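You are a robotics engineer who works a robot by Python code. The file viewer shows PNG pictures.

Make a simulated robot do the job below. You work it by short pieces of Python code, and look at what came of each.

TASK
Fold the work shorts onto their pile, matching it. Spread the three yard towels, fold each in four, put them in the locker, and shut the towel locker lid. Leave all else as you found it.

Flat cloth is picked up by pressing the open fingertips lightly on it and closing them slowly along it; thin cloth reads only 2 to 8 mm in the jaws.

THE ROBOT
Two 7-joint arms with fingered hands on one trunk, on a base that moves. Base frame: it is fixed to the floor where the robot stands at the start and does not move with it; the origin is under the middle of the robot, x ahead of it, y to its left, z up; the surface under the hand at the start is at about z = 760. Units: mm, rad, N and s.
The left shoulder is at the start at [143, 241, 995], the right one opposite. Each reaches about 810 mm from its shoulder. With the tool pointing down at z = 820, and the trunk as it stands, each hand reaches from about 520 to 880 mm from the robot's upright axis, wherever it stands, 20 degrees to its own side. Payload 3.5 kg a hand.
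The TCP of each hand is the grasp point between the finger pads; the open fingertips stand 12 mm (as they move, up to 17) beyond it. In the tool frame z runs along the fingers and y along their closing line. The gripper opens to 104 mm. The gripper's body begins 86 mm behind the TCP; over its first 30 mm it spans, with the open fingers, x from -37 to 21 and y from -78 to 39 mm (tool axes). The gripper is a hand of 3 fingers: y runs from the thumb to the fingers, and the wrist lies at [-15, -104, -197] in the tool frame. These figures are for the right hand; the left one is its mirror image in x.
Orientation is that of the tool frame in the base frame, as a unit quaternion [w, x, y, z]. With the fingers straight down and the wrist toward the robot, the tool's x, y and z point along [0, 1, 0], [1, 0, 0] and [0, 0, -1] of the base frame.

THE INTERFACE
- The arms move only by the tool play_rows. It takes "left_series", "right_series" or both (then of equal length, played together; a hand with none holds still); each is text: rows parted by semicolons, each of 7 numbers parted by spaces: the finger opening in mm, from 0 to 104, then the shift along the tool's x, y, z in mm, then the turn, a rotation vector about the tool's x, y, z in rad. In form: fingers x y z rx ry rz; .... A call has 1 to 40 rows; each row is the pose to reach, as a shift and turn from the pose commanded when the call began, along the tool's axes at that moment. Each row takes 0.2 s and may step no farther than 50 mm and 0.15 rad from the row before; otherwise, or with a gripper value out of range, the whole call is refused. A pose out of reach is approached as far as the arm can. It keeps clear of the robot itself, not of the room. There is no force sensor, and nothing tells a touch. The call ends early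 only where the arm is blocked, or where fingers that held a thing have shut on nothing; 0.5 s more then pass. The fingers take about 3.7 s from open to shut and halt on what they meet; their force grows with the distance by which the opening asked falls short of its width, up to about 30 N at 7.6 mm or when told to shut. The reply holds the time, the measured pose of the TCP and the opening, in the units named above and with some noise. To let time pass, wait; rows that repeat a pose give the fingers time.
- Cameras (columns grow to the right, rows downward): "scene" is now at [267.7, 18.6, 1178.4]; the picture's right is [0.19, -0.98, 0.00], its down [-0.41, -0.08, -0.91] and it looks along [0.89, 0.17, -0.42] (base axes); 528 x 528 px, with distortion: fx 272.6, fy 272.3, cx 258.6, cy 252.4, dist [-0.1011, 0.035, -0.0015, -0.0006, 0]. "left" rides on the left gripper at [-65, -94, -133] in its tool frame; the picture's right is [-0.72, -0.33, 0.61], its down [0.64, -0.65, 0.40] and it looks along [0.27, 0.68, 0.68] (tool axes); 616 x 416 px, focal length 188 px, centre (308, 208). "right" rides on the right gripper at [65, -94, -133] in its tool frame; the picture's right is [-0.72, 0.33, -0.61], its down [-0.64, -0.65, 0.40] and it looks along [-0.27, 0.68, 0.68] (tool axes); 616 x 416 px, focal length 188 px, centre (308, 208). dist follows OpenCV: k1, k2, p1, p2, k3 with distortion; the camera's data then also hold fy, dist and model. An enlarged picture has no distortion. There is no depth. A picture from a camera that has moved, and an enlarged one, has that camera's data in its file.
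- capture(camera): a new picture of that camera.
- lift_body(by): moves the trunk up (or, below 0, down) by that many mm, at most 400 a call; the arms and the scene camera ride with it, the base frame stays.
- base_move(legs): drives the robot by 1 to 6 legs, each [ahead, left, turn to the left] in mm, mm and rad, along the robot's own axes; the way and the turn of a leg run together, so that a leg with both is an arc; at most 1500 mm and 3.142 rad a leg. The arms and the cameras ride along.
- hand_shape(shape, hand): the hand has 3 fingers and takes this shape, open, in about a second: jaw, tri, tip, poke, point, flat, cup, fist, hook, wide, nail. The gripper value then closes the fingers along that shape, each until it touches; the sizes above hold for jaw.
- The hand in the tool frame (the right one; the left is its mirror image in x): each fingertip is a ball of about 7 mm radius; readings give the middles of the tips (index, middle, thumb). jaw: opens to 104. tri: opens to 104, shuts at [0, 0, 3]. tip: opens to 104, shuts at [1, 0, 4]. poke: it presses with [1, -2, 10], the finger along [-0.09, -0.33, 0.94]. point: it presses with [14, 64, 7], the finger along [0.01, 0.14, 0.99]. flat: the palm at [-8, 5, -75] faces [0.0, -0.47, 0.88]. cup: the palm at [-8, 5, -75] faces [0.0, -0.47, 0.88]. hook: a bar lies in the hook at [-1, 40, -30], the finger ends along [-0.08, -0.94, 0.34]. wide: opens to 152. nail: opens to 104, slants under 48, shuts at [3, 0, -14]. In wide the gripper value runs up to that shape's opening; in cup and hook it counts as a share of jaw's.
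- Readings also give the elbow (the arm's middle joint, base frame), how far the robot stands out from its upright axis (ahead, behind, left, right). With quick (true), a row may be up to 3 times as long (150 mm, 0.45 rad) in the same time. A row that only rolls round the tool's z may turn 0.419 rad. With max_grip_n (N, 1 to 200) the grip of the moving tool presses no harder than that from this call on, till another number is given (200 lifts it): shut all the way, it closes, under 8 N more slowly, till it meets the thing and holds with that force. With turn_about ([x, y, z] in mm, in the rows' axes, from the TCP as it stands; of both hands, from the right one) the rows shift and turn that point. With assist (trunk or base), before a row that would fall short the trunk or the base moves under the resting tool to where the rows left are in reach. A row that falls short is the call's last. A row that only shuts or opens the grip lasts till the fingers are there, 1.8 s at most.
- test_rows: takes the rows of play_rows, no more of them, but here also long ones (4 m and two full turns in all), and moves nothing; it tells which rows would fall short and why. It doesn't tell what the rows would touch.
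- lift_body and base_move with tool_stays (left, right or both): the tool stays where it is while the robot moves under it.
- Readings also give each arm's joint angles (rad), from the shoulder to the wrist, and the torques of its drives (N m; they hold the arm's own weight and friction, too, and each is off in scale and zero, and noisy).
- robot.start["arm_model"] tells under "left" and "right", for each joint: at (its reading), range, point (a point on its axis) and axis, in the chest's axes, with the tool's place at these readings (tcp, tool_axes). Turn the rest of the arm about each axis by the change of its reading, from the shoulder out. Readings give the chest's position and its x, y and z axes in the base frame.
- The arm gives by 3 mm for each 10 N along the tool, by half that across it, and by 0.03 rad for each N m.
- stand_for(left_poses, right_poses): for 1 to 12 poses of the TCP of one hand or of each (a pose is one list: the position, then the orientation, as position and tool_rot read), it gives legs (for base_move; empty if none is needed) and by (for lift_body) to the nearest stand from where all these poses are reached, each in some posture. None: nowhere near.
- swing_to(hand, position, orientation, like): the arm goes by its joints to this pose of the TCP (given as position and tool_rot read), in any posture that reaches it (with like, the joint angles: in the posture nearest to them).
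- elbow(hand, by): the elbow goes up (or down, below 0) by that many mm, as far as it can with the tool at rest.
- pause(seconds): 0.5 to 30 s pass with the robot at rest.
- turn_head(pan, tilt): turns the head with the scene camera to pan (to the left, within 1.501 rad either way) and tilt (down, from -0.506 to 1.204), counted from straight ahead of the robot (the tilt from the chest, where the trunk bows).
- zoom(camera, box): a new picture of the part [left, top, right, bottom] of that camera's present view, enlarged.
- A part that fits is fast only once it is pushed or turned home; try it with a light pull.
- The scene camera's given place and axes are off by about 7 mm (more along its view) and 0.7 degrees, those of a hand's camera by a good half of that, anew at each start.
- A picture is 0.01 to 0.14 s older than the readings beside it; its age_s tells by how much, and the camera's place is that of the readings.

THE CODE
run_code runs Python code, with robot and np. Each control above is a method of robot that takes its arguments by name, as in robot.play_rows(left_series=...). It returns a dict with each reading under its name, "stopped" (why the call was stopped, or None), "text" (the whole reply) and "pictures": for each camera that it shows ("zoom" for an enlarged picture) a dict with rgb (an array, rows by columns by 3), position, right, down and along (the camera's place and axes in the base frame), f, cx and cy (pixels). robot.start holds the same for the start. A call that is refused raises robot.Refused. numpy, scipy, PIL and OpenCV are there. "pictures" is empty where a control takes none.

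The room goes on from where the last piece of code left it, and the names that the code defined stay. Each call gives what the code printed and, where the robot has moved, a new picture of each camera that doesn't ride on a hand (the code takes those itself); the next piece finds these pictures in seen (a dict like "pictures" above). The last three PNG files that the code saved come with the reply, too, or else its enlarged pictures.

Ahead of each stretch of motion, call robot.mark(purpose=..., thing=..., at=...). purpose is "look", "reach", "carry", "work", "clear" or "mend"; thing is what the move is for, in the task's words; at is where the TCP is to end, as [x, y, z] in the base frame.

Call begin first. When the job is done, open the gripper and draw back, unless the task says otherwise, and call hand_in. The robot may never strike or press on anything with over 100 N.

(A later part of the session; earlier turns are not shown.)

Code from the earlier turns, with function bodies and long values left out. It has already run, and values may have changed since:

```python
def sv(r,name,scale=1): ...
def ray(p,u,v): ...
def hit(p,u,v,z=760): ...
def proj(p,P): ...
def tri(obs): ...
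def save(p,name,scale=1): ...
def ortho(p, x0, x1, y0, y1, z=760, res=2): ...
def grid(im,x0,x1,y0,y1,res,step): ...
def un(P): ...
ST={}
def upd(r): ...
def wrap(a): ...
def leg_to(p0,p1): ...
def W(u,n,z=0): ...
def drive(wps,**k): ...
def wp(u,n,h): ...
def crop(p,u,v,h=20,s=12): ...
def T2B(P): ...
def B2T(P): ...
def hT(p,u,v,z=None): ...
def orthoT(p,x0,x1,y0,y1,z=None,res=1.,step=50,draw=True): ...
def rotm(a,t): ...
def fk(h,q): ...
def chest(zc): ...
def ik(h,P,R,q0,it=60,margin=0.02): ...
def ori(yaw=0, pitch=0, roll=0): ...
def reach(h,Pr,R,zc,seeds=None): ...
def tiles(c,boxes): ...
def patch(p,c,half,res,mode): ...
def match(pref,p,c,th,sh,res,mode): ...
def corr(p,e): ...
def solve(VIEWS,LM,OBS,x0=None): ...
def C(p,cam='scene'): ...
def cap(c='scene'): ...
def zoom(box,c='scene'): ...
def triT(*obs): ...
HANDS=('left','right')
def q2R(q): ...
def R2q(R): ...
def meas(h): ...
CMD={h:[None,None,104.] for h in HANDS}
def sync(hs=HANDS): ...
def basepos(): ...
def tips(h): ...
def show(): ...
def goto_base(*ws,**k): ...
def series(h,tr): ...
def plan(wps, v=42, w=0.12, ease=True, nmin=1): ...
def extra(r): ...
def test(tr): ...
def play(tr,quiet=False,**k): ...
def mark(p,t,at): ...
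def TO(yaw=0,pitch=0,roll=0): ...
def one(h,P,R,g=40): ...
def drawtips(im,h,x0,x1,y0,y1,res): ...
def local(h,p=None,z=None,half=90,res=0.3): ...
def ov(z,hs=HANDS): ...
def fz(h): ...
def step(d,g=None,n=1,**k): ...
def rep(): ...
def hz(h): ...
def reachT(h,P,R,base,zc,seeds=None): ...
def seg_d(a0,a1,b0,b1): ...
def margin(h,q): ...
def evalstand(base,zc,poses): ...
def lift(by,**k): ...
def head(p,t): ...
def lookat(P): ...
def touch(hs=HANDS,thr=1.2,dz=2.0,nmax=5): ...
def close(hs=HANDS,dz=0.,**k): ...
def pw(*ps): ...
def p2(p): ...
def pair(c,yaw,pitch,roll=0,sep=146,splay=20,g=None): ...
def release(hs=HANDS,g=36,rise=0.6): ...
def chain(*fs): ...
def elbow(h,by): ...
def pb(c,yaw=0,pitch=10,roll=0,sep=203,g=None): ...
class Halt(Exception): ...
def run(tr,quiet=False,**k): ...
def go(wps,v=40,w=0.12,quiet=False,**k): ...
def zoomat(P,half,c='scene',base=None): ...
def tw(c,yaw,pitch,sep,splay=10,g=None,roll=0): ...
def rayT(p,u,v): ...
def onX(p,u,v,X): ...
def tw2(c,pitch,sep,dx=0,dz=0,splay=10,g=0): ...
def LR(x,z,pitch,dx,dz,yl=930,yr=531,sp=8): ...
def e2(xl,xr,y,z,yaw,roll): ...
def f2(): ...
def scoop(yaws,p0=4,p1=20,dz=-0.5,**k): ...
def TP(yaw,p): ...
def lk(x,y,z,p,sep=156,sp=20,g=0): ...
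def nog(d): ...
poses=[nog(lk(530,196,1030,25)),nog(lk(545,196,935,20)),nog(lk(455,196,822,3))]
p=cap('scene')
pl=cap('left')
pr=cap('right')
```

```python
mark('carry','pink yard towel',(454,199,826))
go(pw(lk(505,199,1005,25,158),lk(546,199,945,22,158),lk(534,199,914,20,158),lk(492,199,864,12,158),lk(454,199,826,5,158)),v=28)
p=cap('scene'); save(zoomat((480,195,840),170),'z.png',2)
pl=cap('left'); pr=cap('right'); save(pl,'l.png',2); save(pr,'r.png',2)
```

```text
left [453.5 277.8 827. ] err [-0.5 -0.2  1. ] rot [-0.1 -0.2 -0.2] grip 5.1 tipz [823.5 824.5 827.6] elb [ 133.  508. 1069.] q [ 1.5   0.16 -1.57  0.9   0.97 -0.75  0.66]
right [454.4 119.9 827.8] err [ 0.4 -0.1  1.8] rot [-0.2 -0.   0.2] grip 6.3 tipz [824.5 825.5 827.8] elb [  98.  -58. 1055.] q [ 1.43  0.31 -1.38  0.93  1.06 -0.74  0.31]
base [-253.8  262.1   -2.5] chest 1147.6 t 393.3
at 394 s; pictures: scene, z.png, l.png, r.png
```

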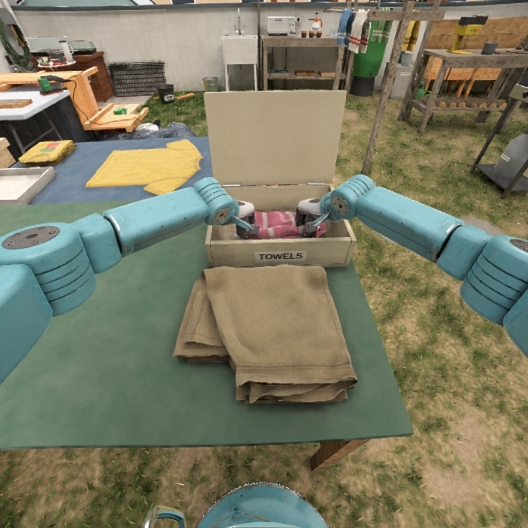

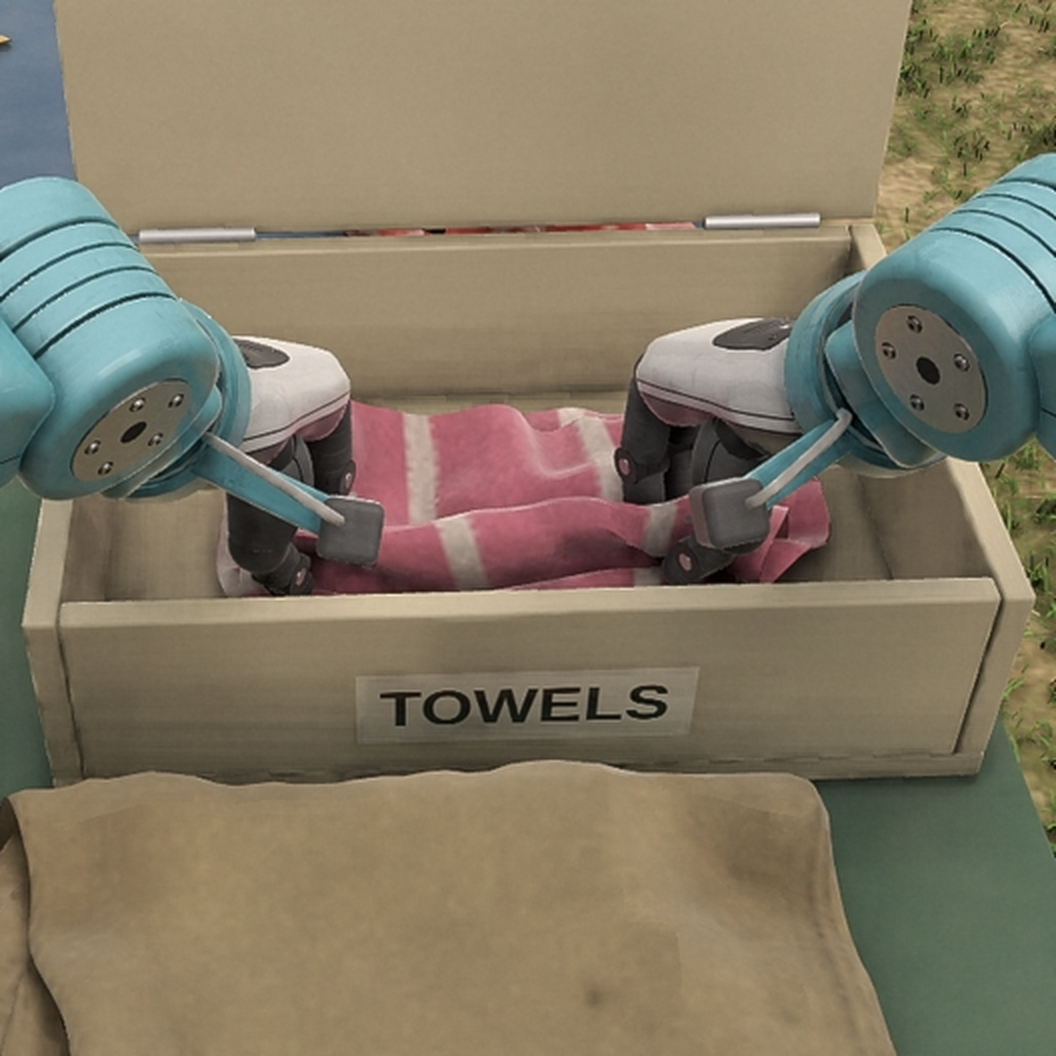

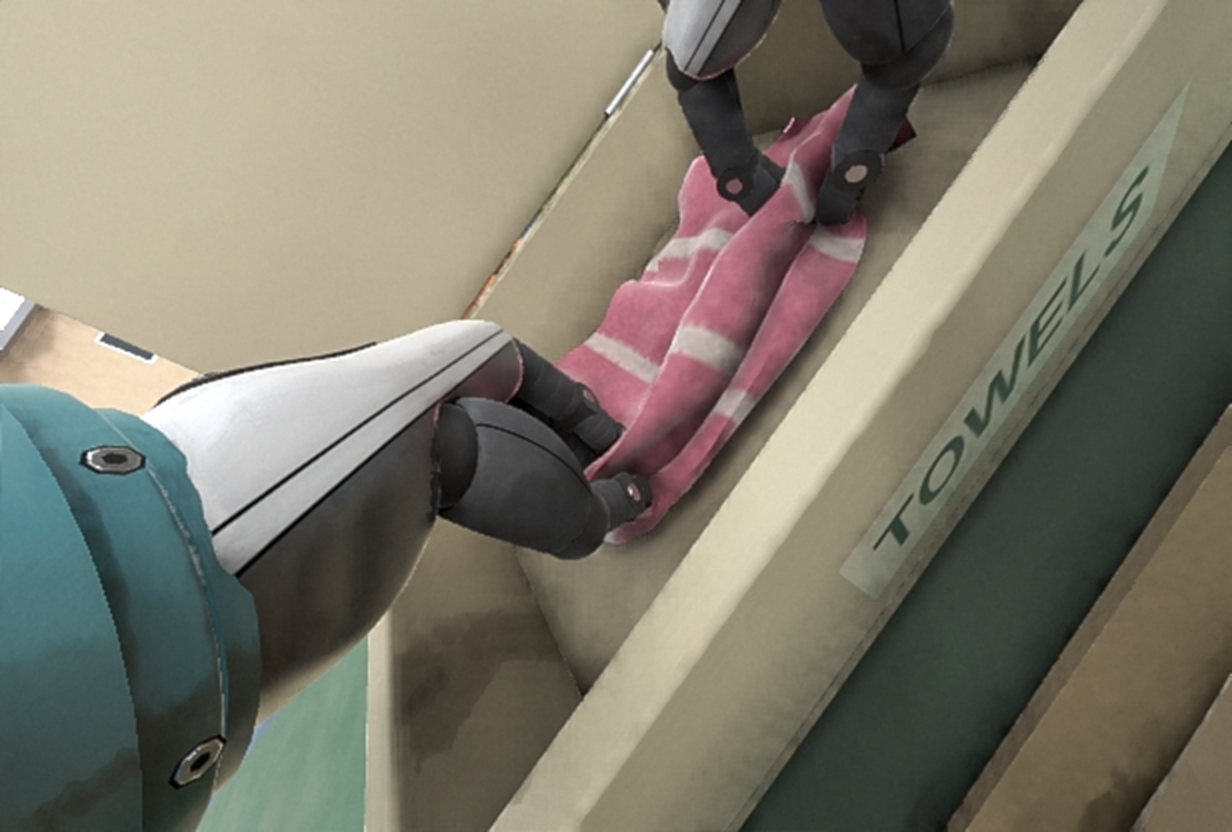

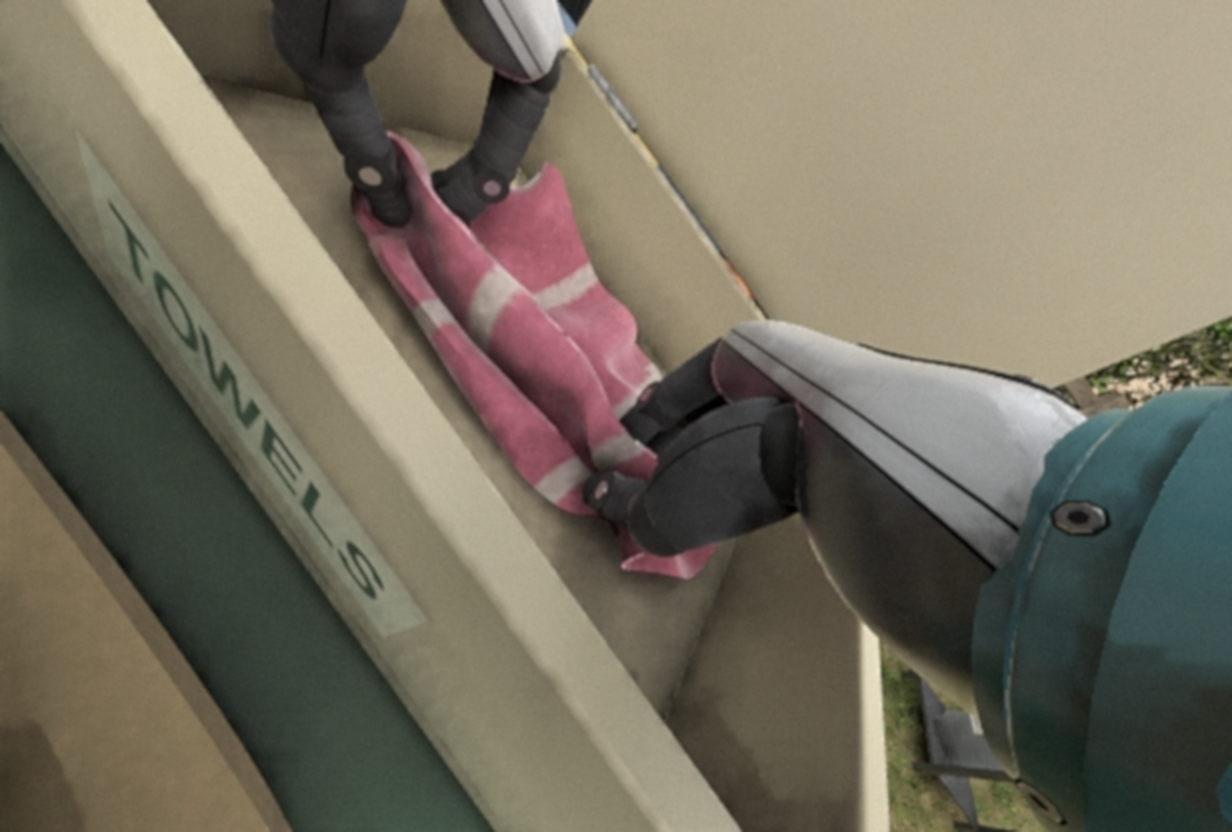

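```python
mark('clear','pink yard towel',(450,199,930))
tr=chain(lambda:release(g=46,rise=0.8),lambda:plan(pw(lk(452,199,870,5,160,g=46),lk(440,199,935,5,175,g=46)),v=35))
run(tr)
p=cap('scene'); save(zoomat((480,195,840),170),'z.png',2)
pl=cap('left'); pr=cap('right')
a=orthoT(pl,360,620,20,360,z=822,res=0.5,step=20); b=orthoT(pr,360,620,20,360,z=822,res=0.5,step=20); save(np.hstack([a,b]),'o.png')
```

```text
left [440.1 286.2 934.9] err [ 0.1 -0.3 -0.1] rot [-0.  -0.1 -0.2] grip 46.2 tipz [933.7 933.5 930. ] elb [ 139.  545. 1125.] q [ 1.68  0.29 -1.53  1.16  1.06 -0.96  0.7 ]
right [440.2 110.9 934.7] err [ 0.2 -0.6 -0.3] rot [-0.1  0.2  0. ] grip 45.0 tipz [933.6 933.3 929.3] elb [  97.  -95. 1104.] q [ 1.59  0.44 -1.35  1.18  1.12 -0.97  0.39]
base [-253.8  262.1   -2.5] chest 1147.4 t 398.2
at 398 s; pictures: scene, z.png, o.png
```

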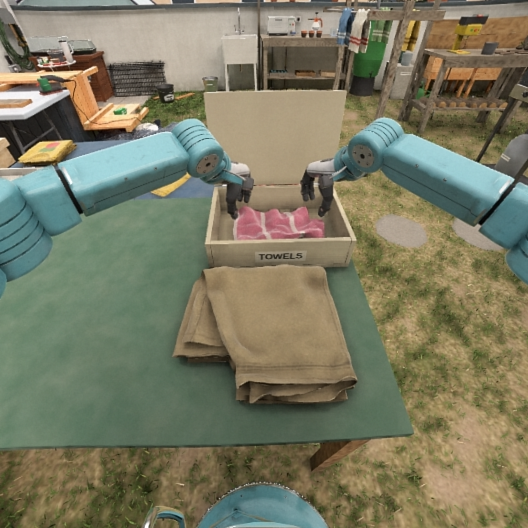

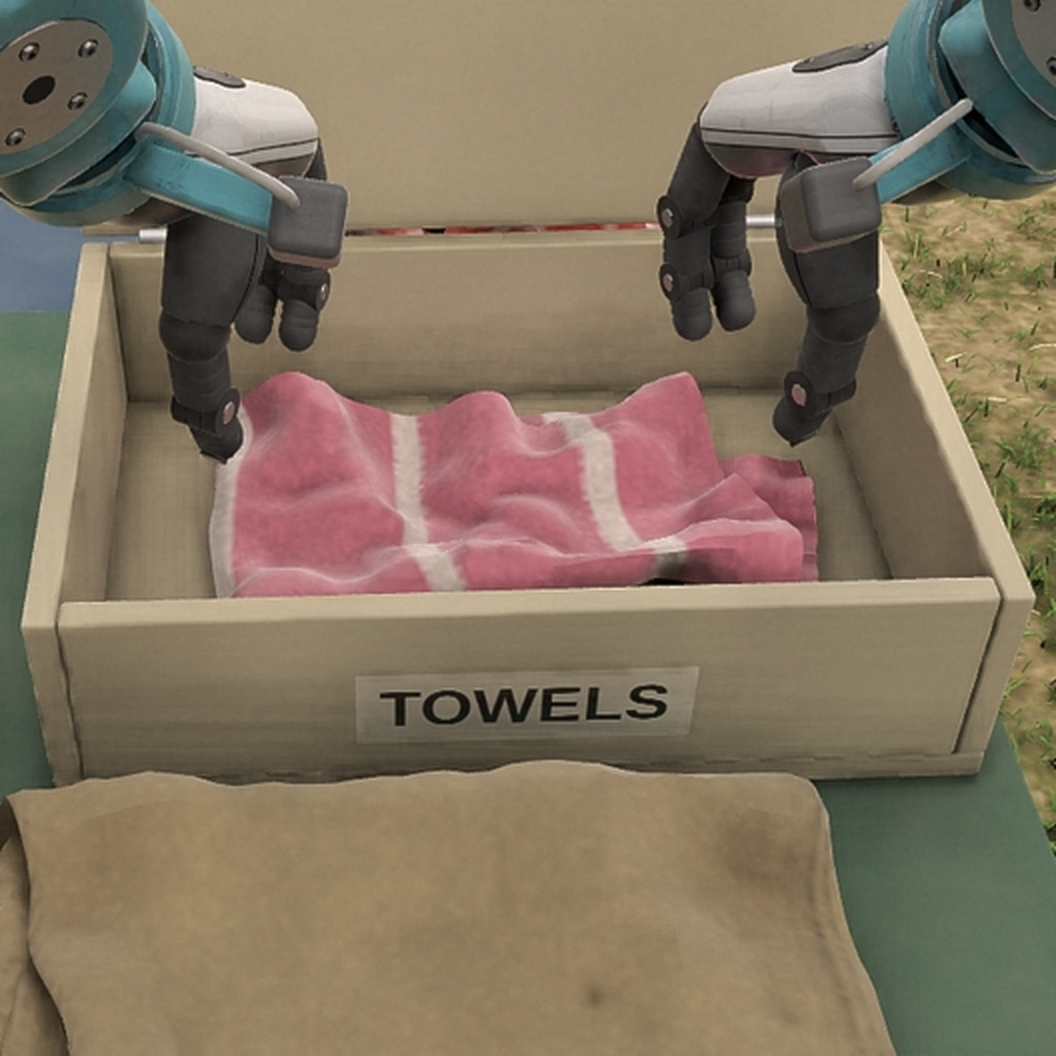

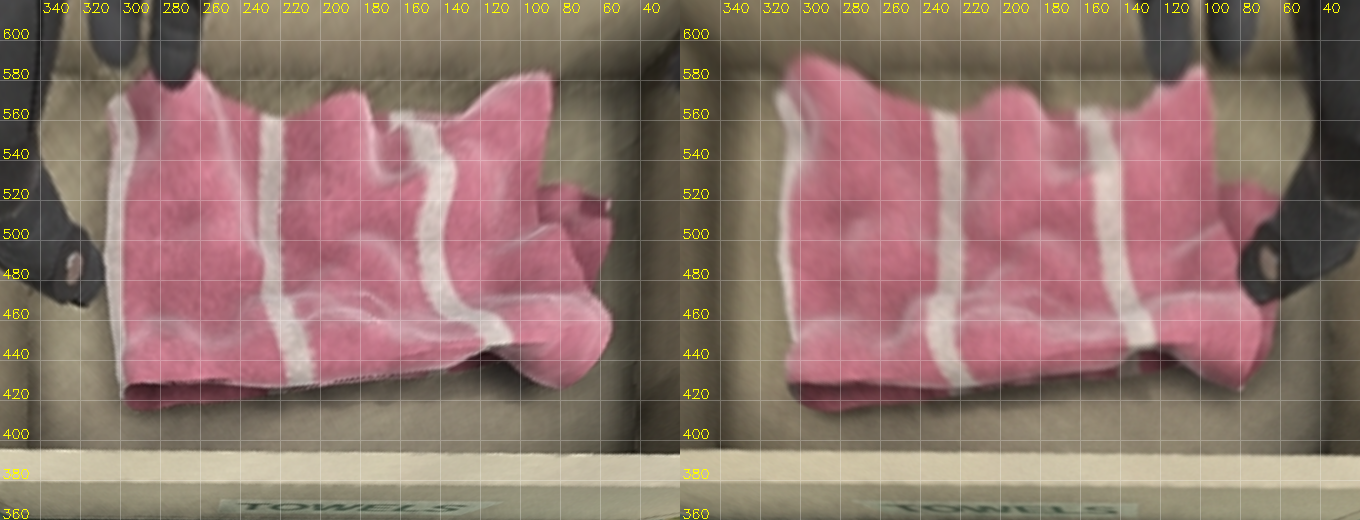

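```python
mark('work','pink yard towel: pat flat',(490,190,827))
a=[lk(446,190,870,2,150,g=30),lk(447,190,826,0,150,g=20)]
b=[lk(460,190,868,6,160,g=20),lk(525,190,872,18,172,g=20),lk(540,190,829,20,172,g=20)]
c=[lk(520,192,900,18,176,g=24),lk(420,215,960,10,200,g=30)]
tr=chain(lambda:plan(pw(*a),v=40),lambda:plan(pw(*b),v=35),lambda:plan(pw(*c),v=45)); print(len(tr['left']))
run(tr)
p=cap('scene'); save(zoomat((480,195,840),170),'z.png',2)
pl=cap('left'); pr=cap('right')
a=orthoT(pl,360,620,20,360,z=822,res=0.5,step=20); b=orthoT(pr,360,620,20,360,z=822,res=0.5,step=20); save(np.hstack([a,b]),'o.png')
```

```text
19
Traceback (most recent call last):
  File "code136", line 6, in <module>
    run(tr)
    ~~~^^^^
  File "code78", line 5, in run
    if 'every row' not in t: raise Halt('NOT PLAYED: '+t.split('\nleft fingertips')[0].split('\nright fingertips')[0])
                             ^^^^^^^^^^^^^^^^^^^^^^^^^^^^^^^^^^^^^^^^^^^^^^^^^^^^^^^^^^^^^^^^^^^^^^^^^^^^^^^^^^^^^^^^^
Halt: NOT PLAYED: left hand would fall short: row 11, 12, 13 (row 11: the arm is stretched; short by 17.0 mm and 0.017 rad; another posture of the arm reaches the last pose; with assist the robot looks for a place from which the rows are in reach)
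right hand would fall short: row 11, 12, 13 (row 11: the arm is stretched; short by 17.0 mm and 0.017 rad; another posture of the arm reaches the last pose; with assist the robot looks for a place from which the rows are in reach)
at 398 s; pictures: scene
```

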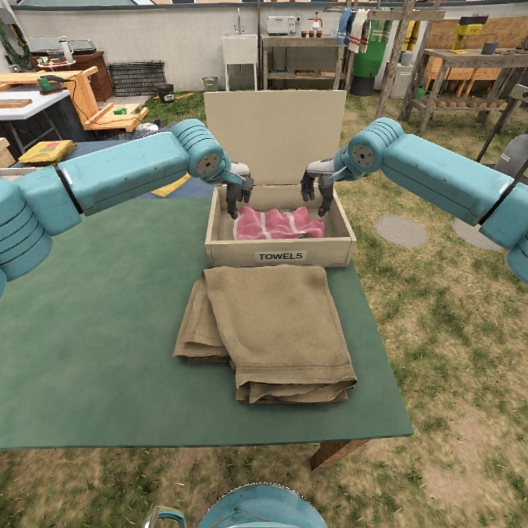

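```python
a=[lk(446,190,870,2,150,g=30),lk(447,190,826,0,150,g=24)]
b=[lk(458,190,868,6,160,g=32),lk(500,190,870,14,176,g=44),lk(508,190,832,15,180,g=48)]
c=[lk(490,192,900,14,180,g=40),lk(420,215,960,10,200,g=30)]
tr=chain(lambda:plan(pw(*a),v=40),lambda:plan(pw(*b),v=35),lambda:plan(pw(*c),v=45)); print(len(tr['left']))
run(tr)
p=cap('scene'); save(zoomat((480,195,840),170),'z.png',2)
pl=cap('left'); pr=cap('right')
a=orthoT(pl,360,620,20,360,z=822,res=0.5,step=20); b=orthoT(pr,360,620,20,360,z=822,res=0.5,step=20); save(np.hstack([a,b]),'o.png')
```

```text
17
left [420.  314.5 960. ] err [ 0.  -0.5  0. ] rot [-0.3 -0.2  0.3] grip 27.9 tipz [960.3 959.9 952.7] elb [ 126.  598. 1130.] q [ 1.7   0.47 -1.52  1.45  0.93 -0.98  0.86]
right [419.9 114.8 959.8] err [-0.1 -0.2 -0.2] rot [-0.1 -0.2 -0.2] grip 30.0 tipz [959.8 959.3 952.8] elb [  82. -124. 1105.] q [ 1.58  0.54 -1.33  1.42  1.   -0.97  0.56]
base [-253.8  262.1   -2.5] chest 1147.5 t 402.1
at 402 s; pictures: scene, z.png, o.png
```

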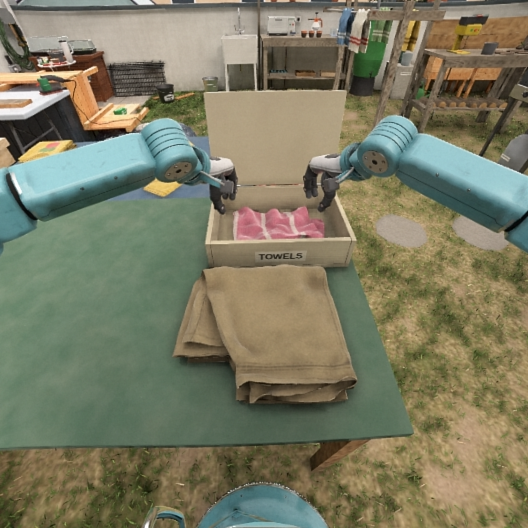

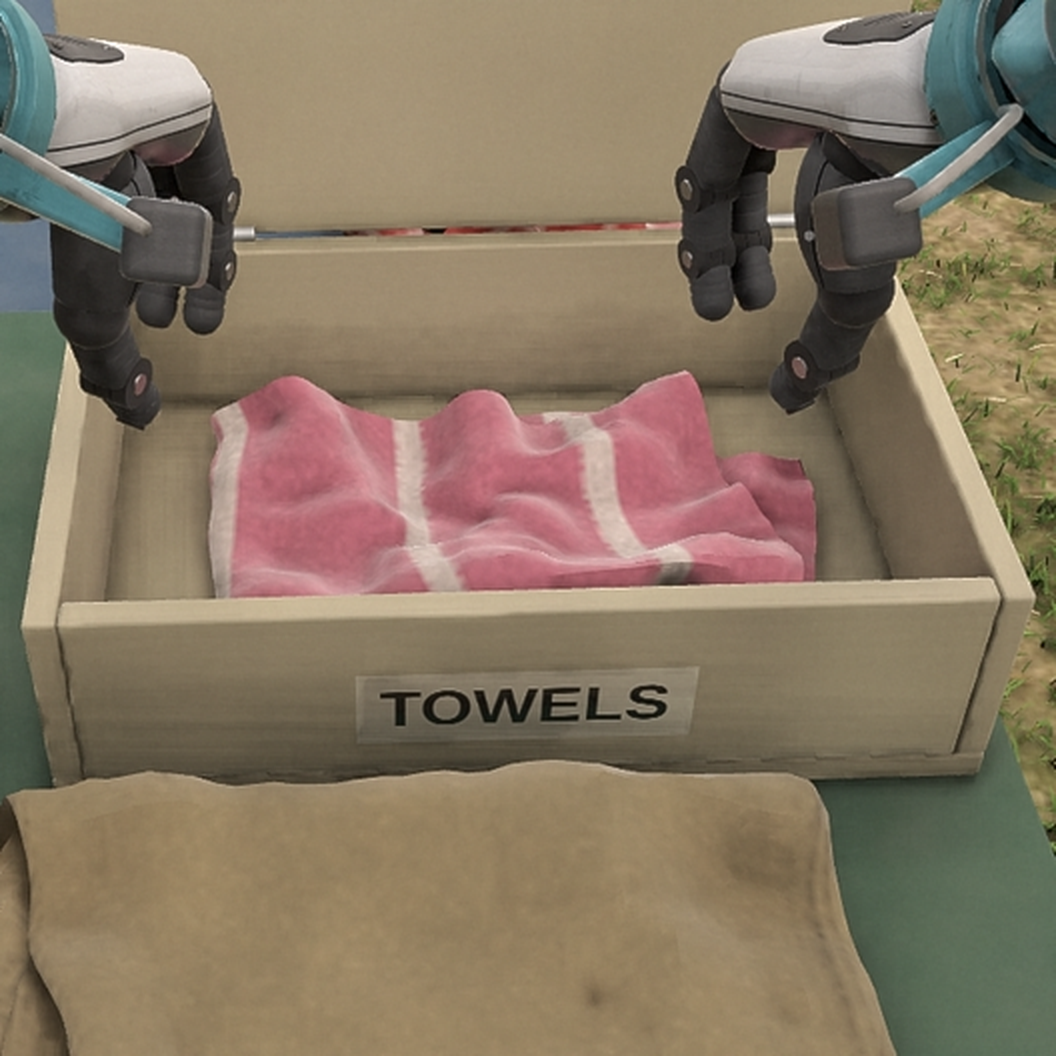

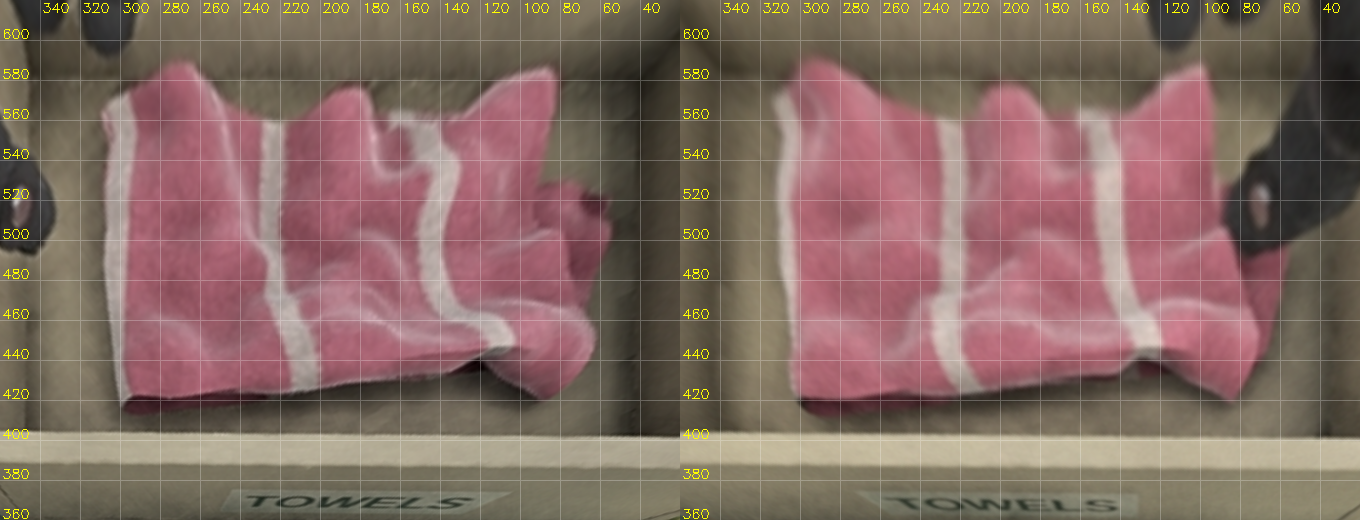

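```python
save(zoomat((510,90,822),75,'right'),'za.png',2)
save(zoomat((510,90,822),75,'left'),'zb.png',2)
save(zoomat((520,90,822),70,'scene'),'zc.png',2)
```

```text
at 402 s; pictures: za.png, zb.png, zc.png
```

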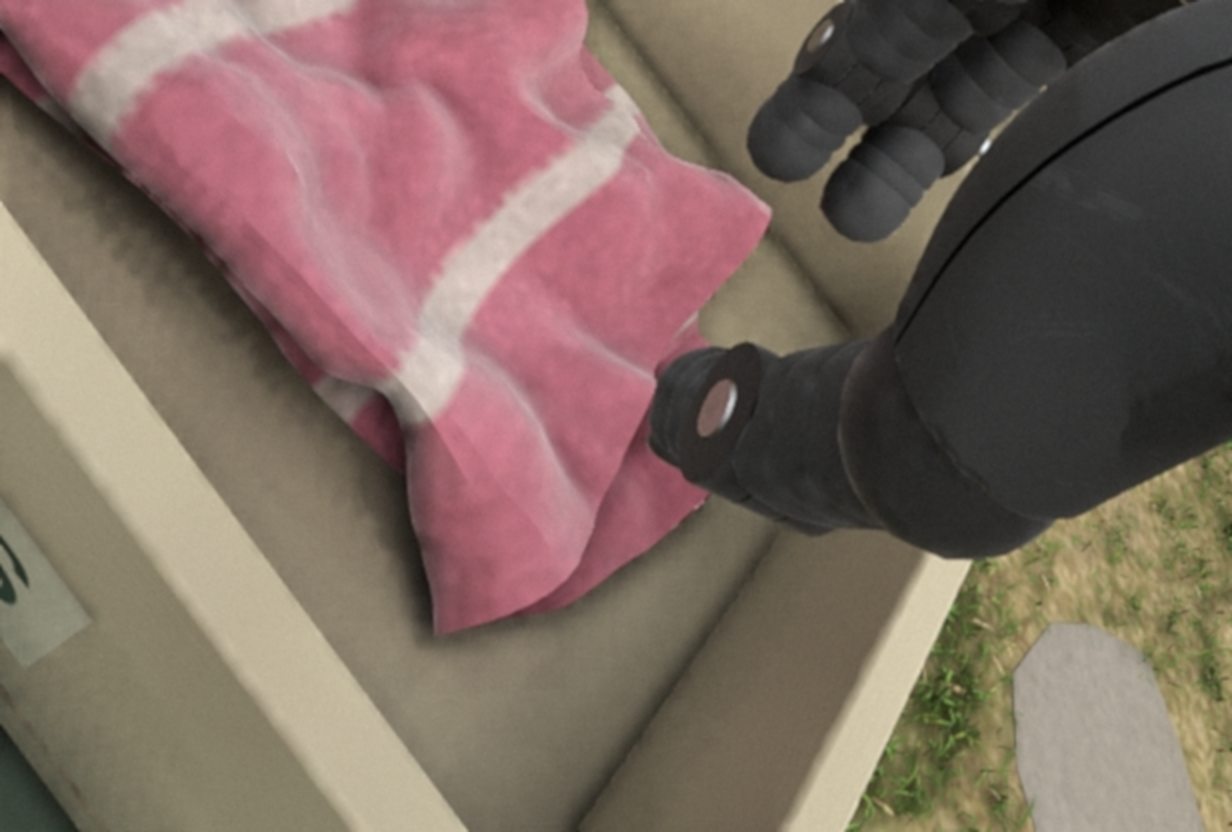

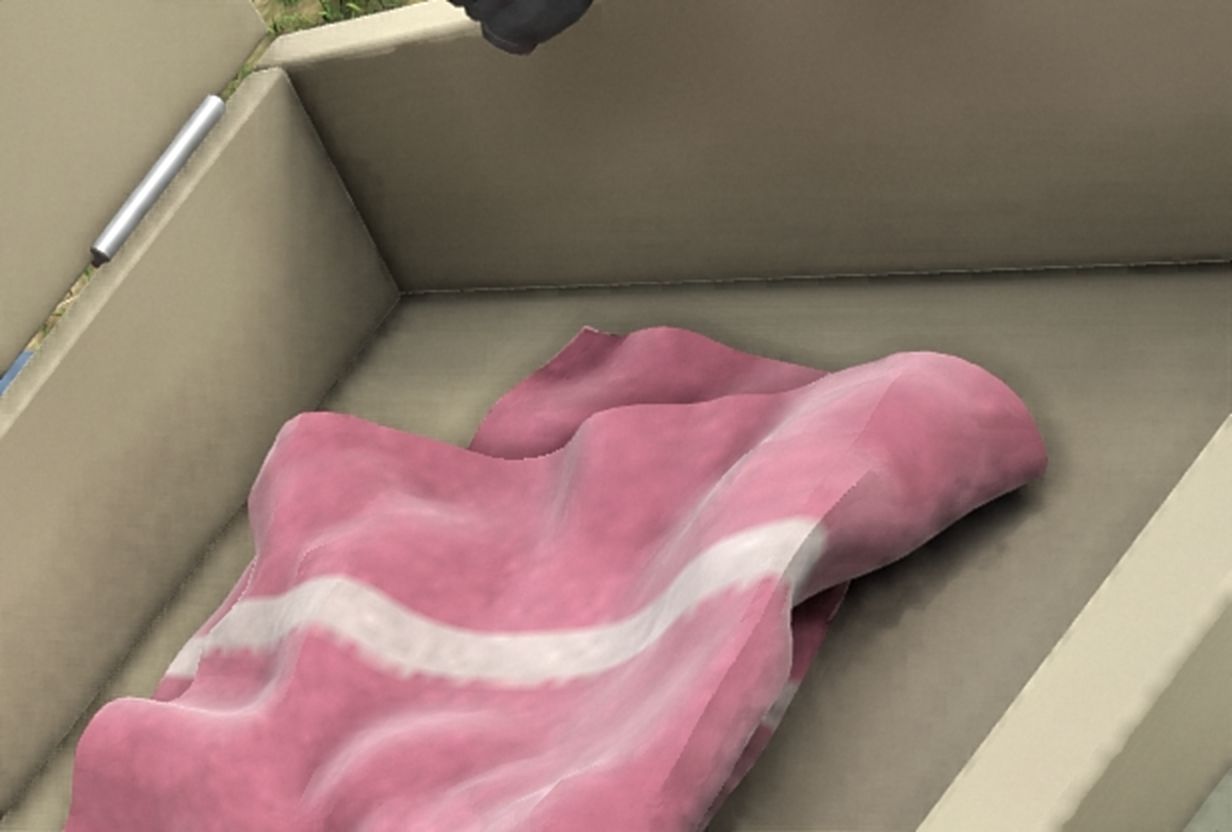

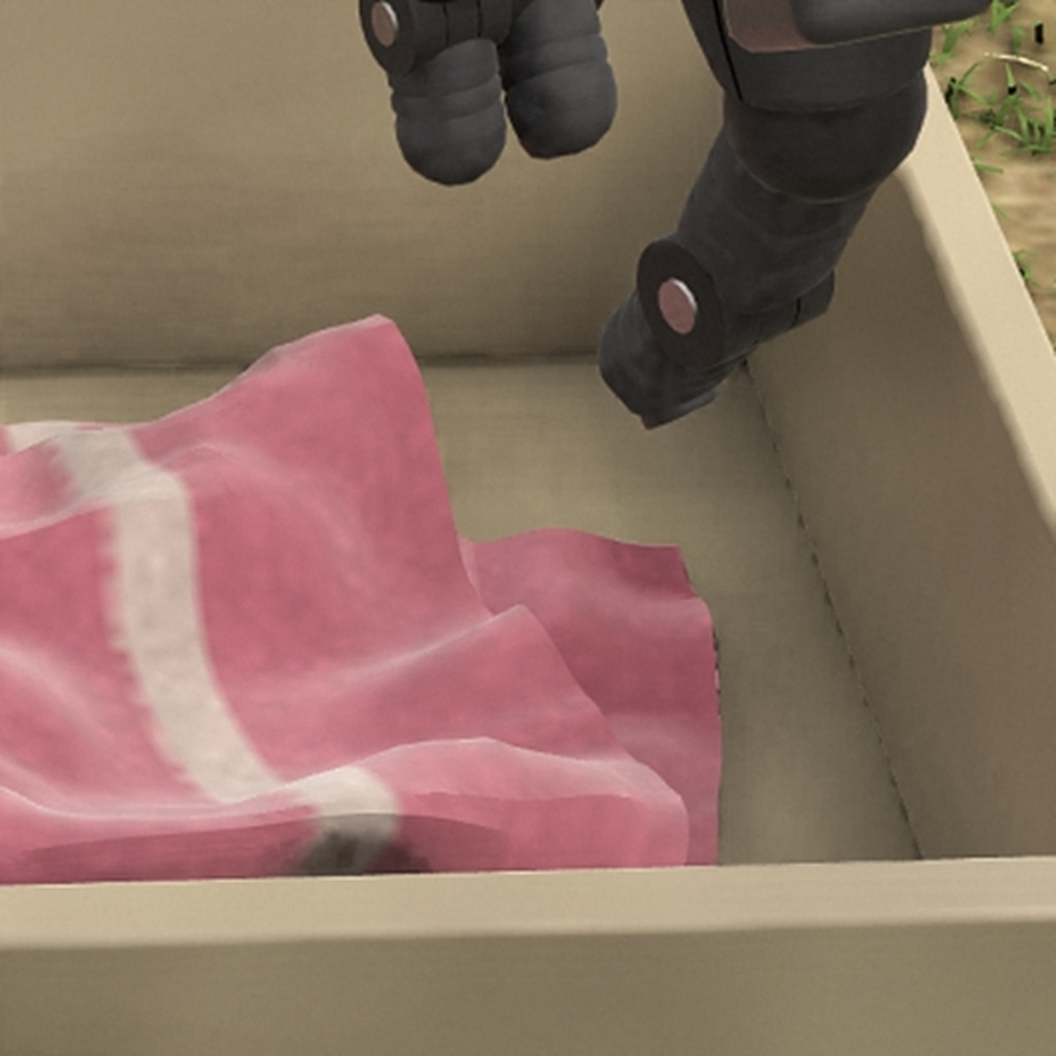

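```python
mark('reach','orange yard towel',(240,1220,960))
goto_base((-335,855,32)); show()
p=cap('scene'); save(p,'s.png',2)
z=zoomat((150,1260,820),150); save(z,'z.png',2); zo=z
save(orthoT(z,-20,330,1100,1420,z=805,res=0.35,step=20),'o.png')
```

```text
[[ 73.46 603.09   0.6 ]]
[1761.5, 658.1, -1.462] want [1763.737  657.85    -1.454]
left [ 197.7 1273.2  960.3] err [0. 0. 0.] rot [0. 0. 0.] grip 27.9 tipz [960.5 960.2 953.3] elb [-204. 1345. 1131.] q [ 1.7   0.47 -1.52  1.45  0.94 -0.98  0.85]
right [ 309.7 1107.4  960. ] err [0. 0. 0.] rot [0. 0. 0.] grip 30.3 tipz [960.  959.5 953. ] elb [ 162.  722. 1105.] q [ 1.58  0.54 -1.32  1.41  1.   -0.97  0.55]
base [-334.3  852.9   31.5] chest 1147.5 t 405.6
at 406 s; pictures: scene, s.png, z.png, o.png
```

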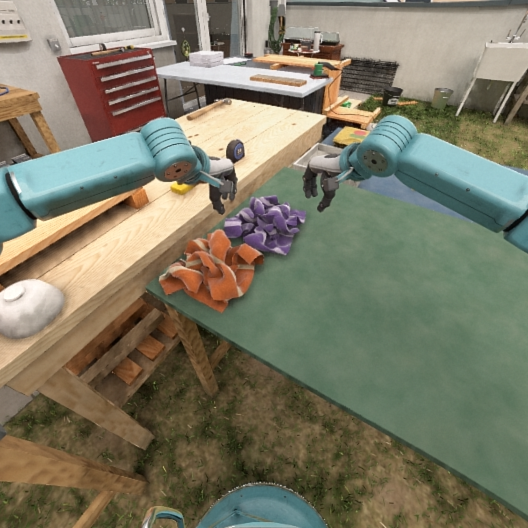

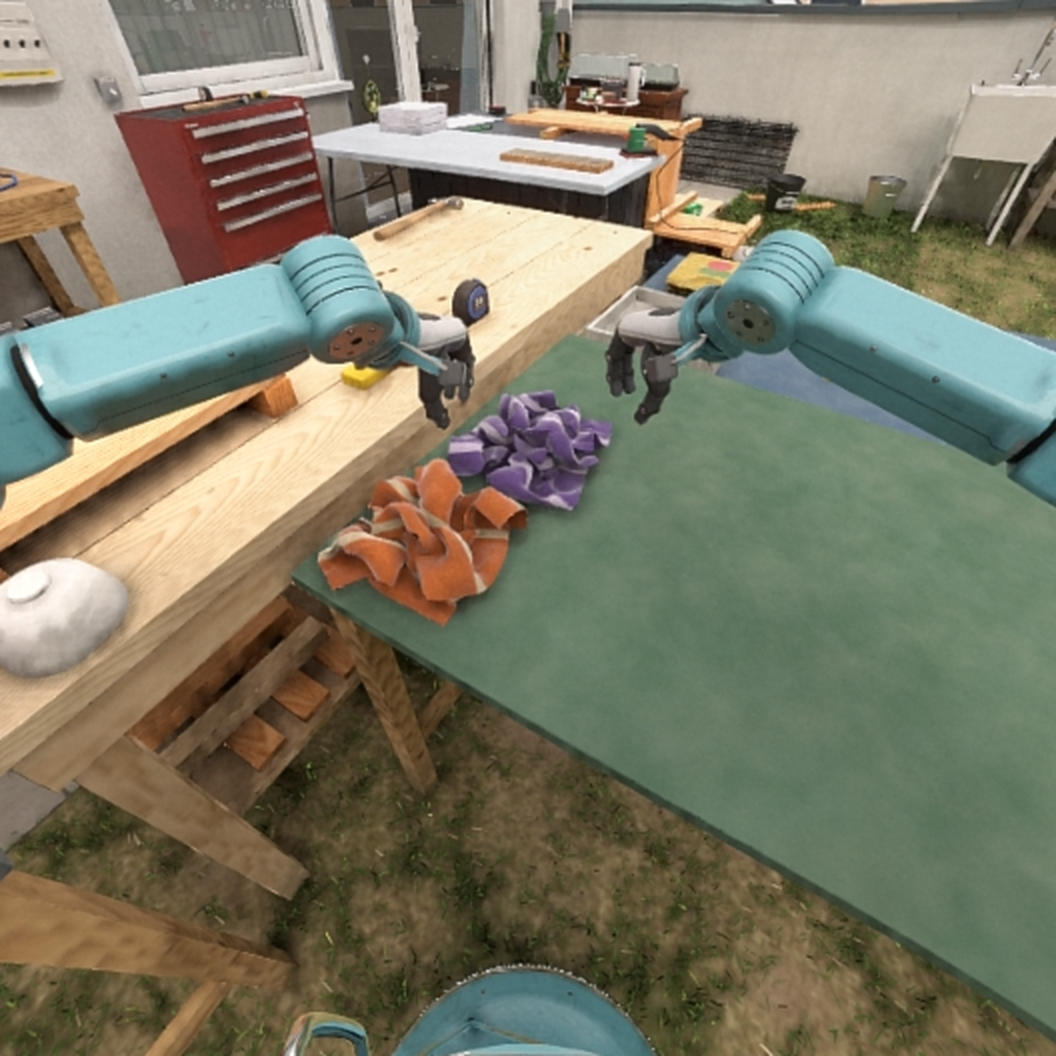

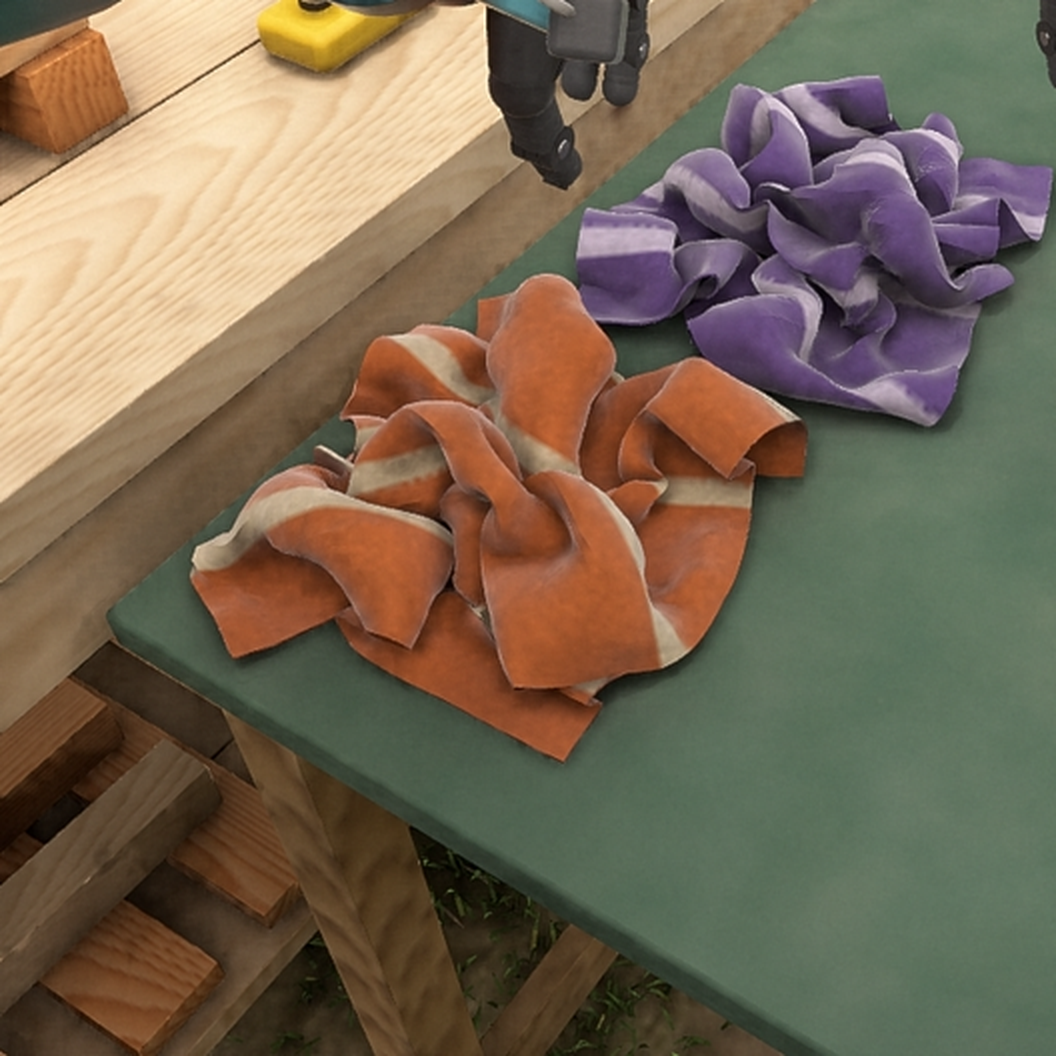

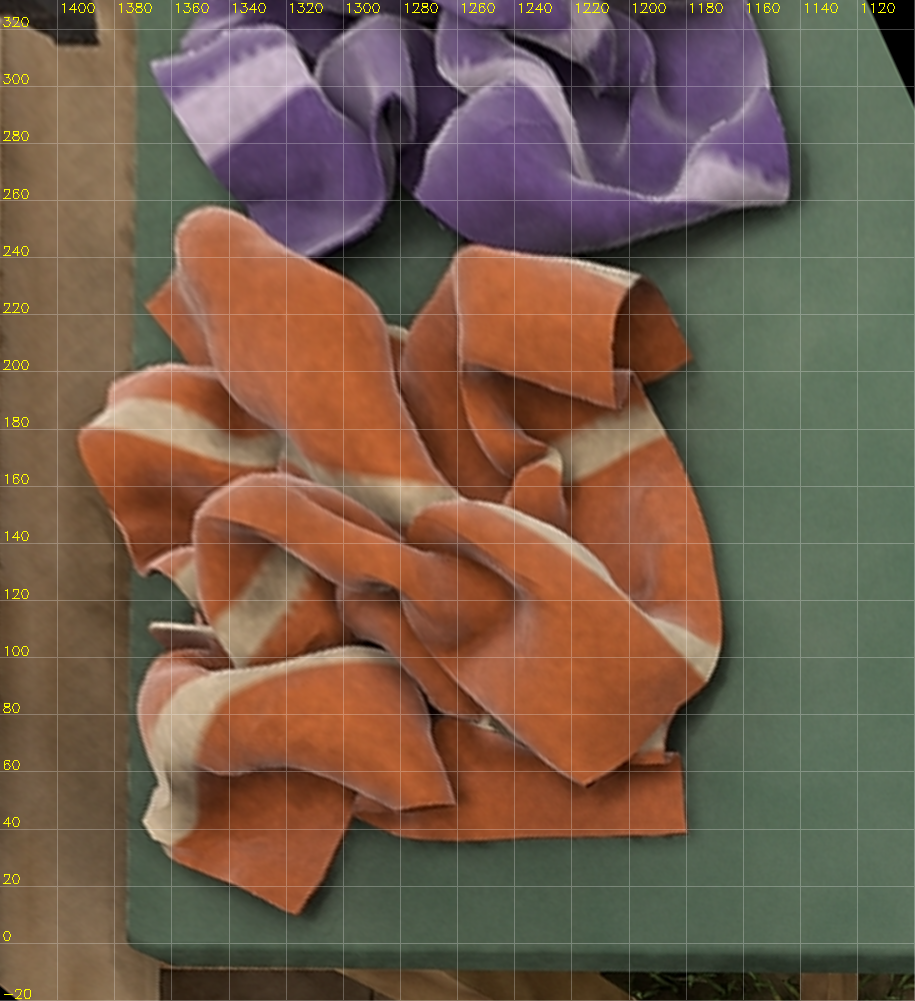

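```python
zr=zoomat((200,1200,820),65,'right'); save(zr,'za.png',2)
zl=zoomat((150,1220,820),130,'left'); save(zl,'zb.png',2)
zs=zoomat((200,1200,820),55,'scene'); save(zs,'zc.png',2)
```

```text
at 406 s; pictures: za.png, zb.png, zc.png
```

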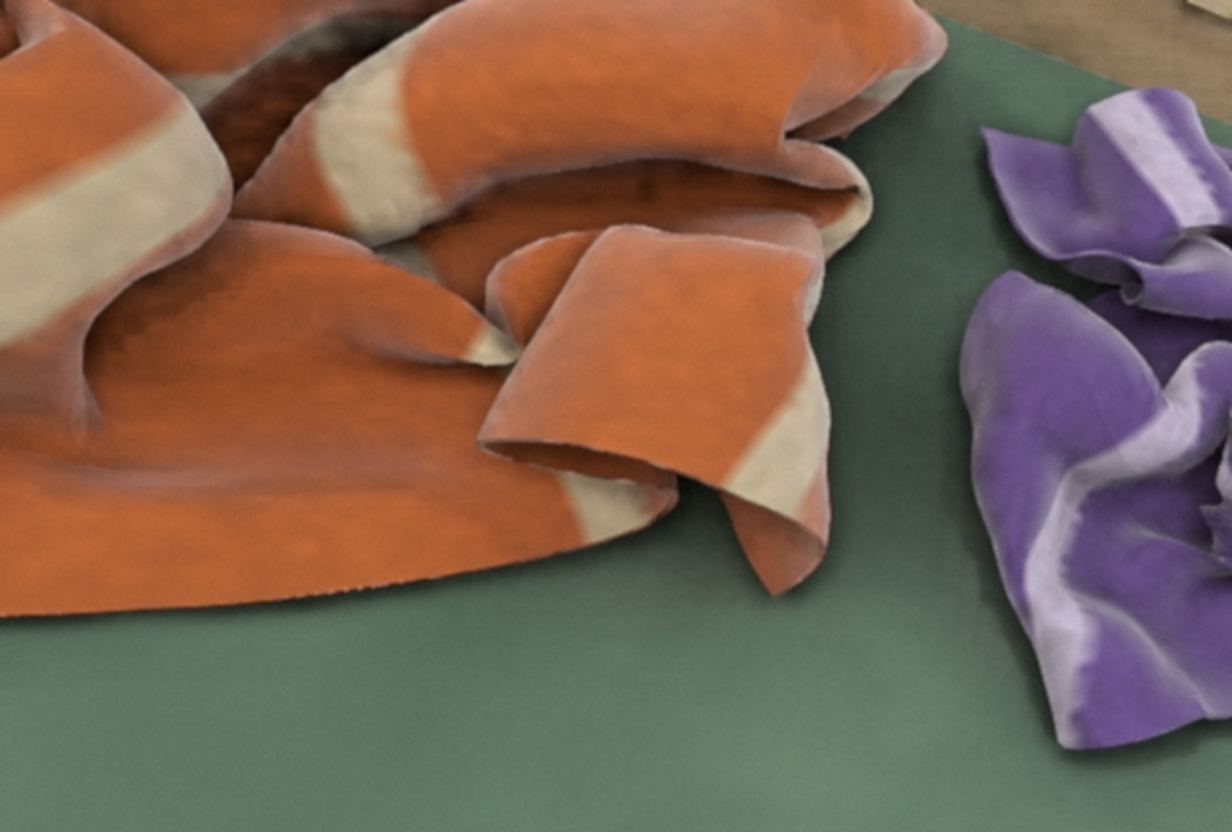

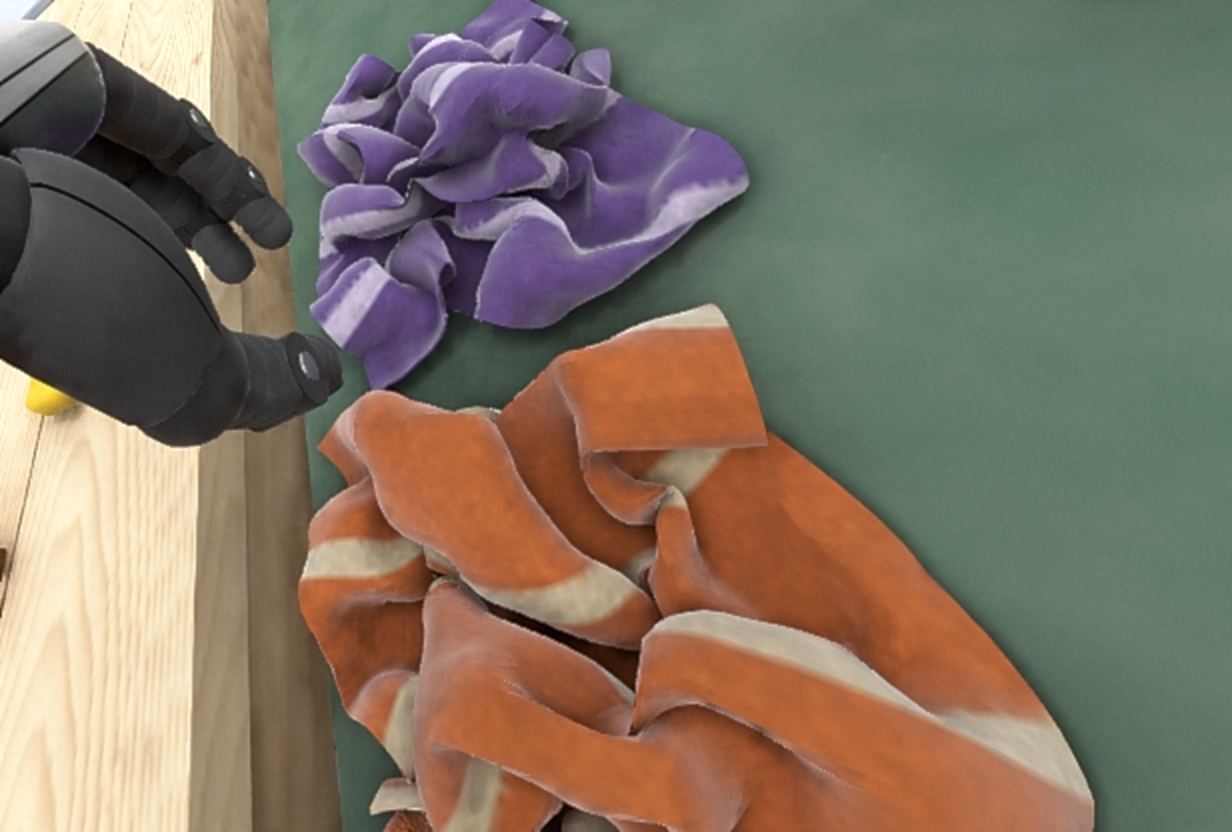

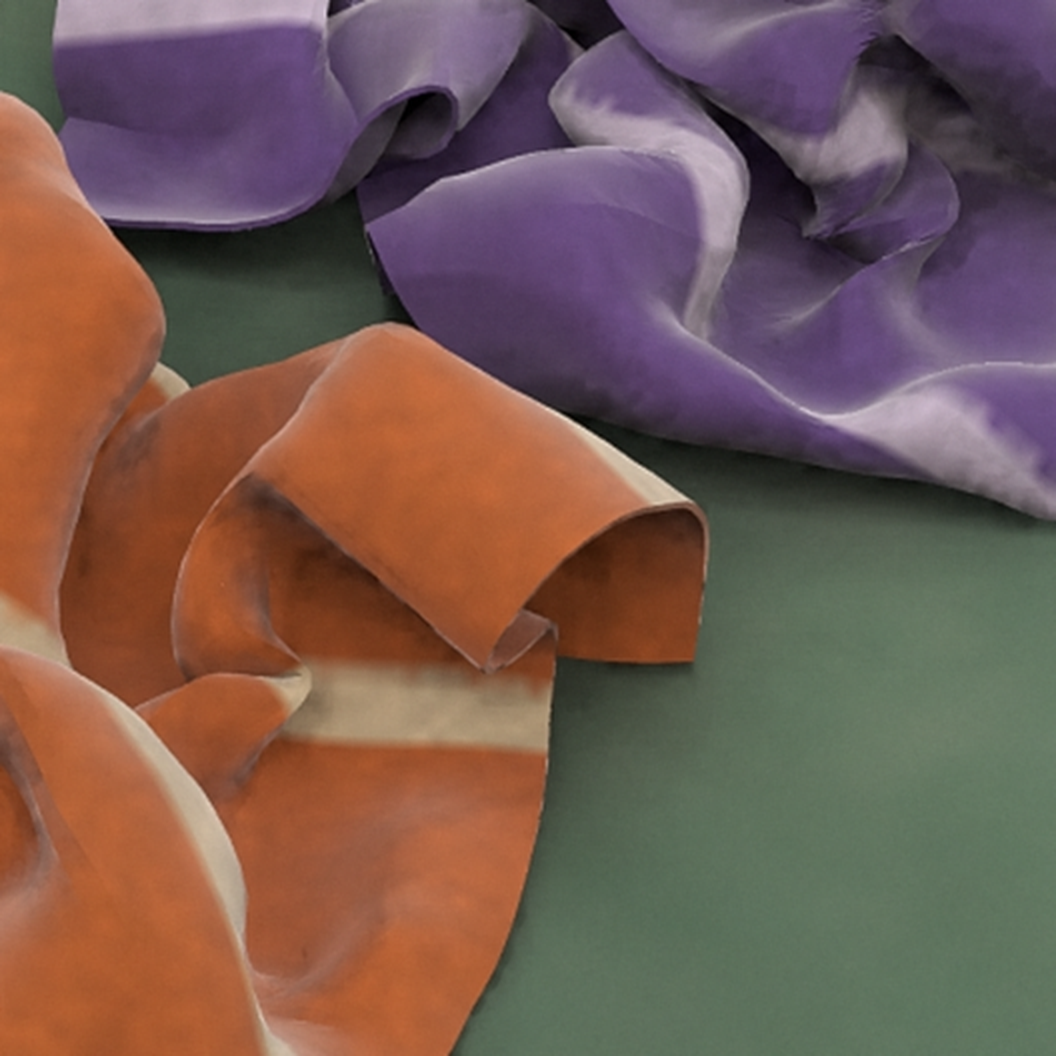

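```python
print('corner',triT((zs,693,661),(zr,776,596)))
print('stripe near',triT((zs,652,507),(zr,722,490),(zl,727,326)))
print('stripe far',triT((zs,698,505),(zr,797,522),(zl,712,304)))
print('near end',triT((zs,488,671),(zr,480,442),(zl,766,445)))
print('NR',hT(zo,566/2,762/2,801), 'NR far',hT(zo,602/2,703/2,803), 'pleat',hT(zo,515/2,688/2,830))
z1=zoomat((55,1200,810),45,'scene'); save(z1,'za.png',2)
z2=zoomat((55,1200,810),55,'right'); 
if z2 is not None: save(z2,'zb.png',2)
```

```text
corner (array([ 211.3, 1181.9,  796.9]), array([-1.5, -1.2, -0.3,  1.4]))
stripe near (array([ 198.7, 1181.5,  841.8]), array([-1.5, -2.2,  2.5,  0.9,  1.6,  1.2]))
stripe far (array([ 210.7, 1181.3,  832.2]), array([-2.6, -2.9,  2.8,  1.4,  2. ,  1.3]))
near end (array([ 167.5, 1190.5,  831.7]), array([-3.3, -4.1,  0.5,  3.9,  0.9,  1. ]))
NR [  40.836 1180.306  801.   ] NR far [  67.584 1183.263  803.   ] pleat [  42.658 1200.81   830.   ]
at 406 s; pictures: za.png, zb.png
```

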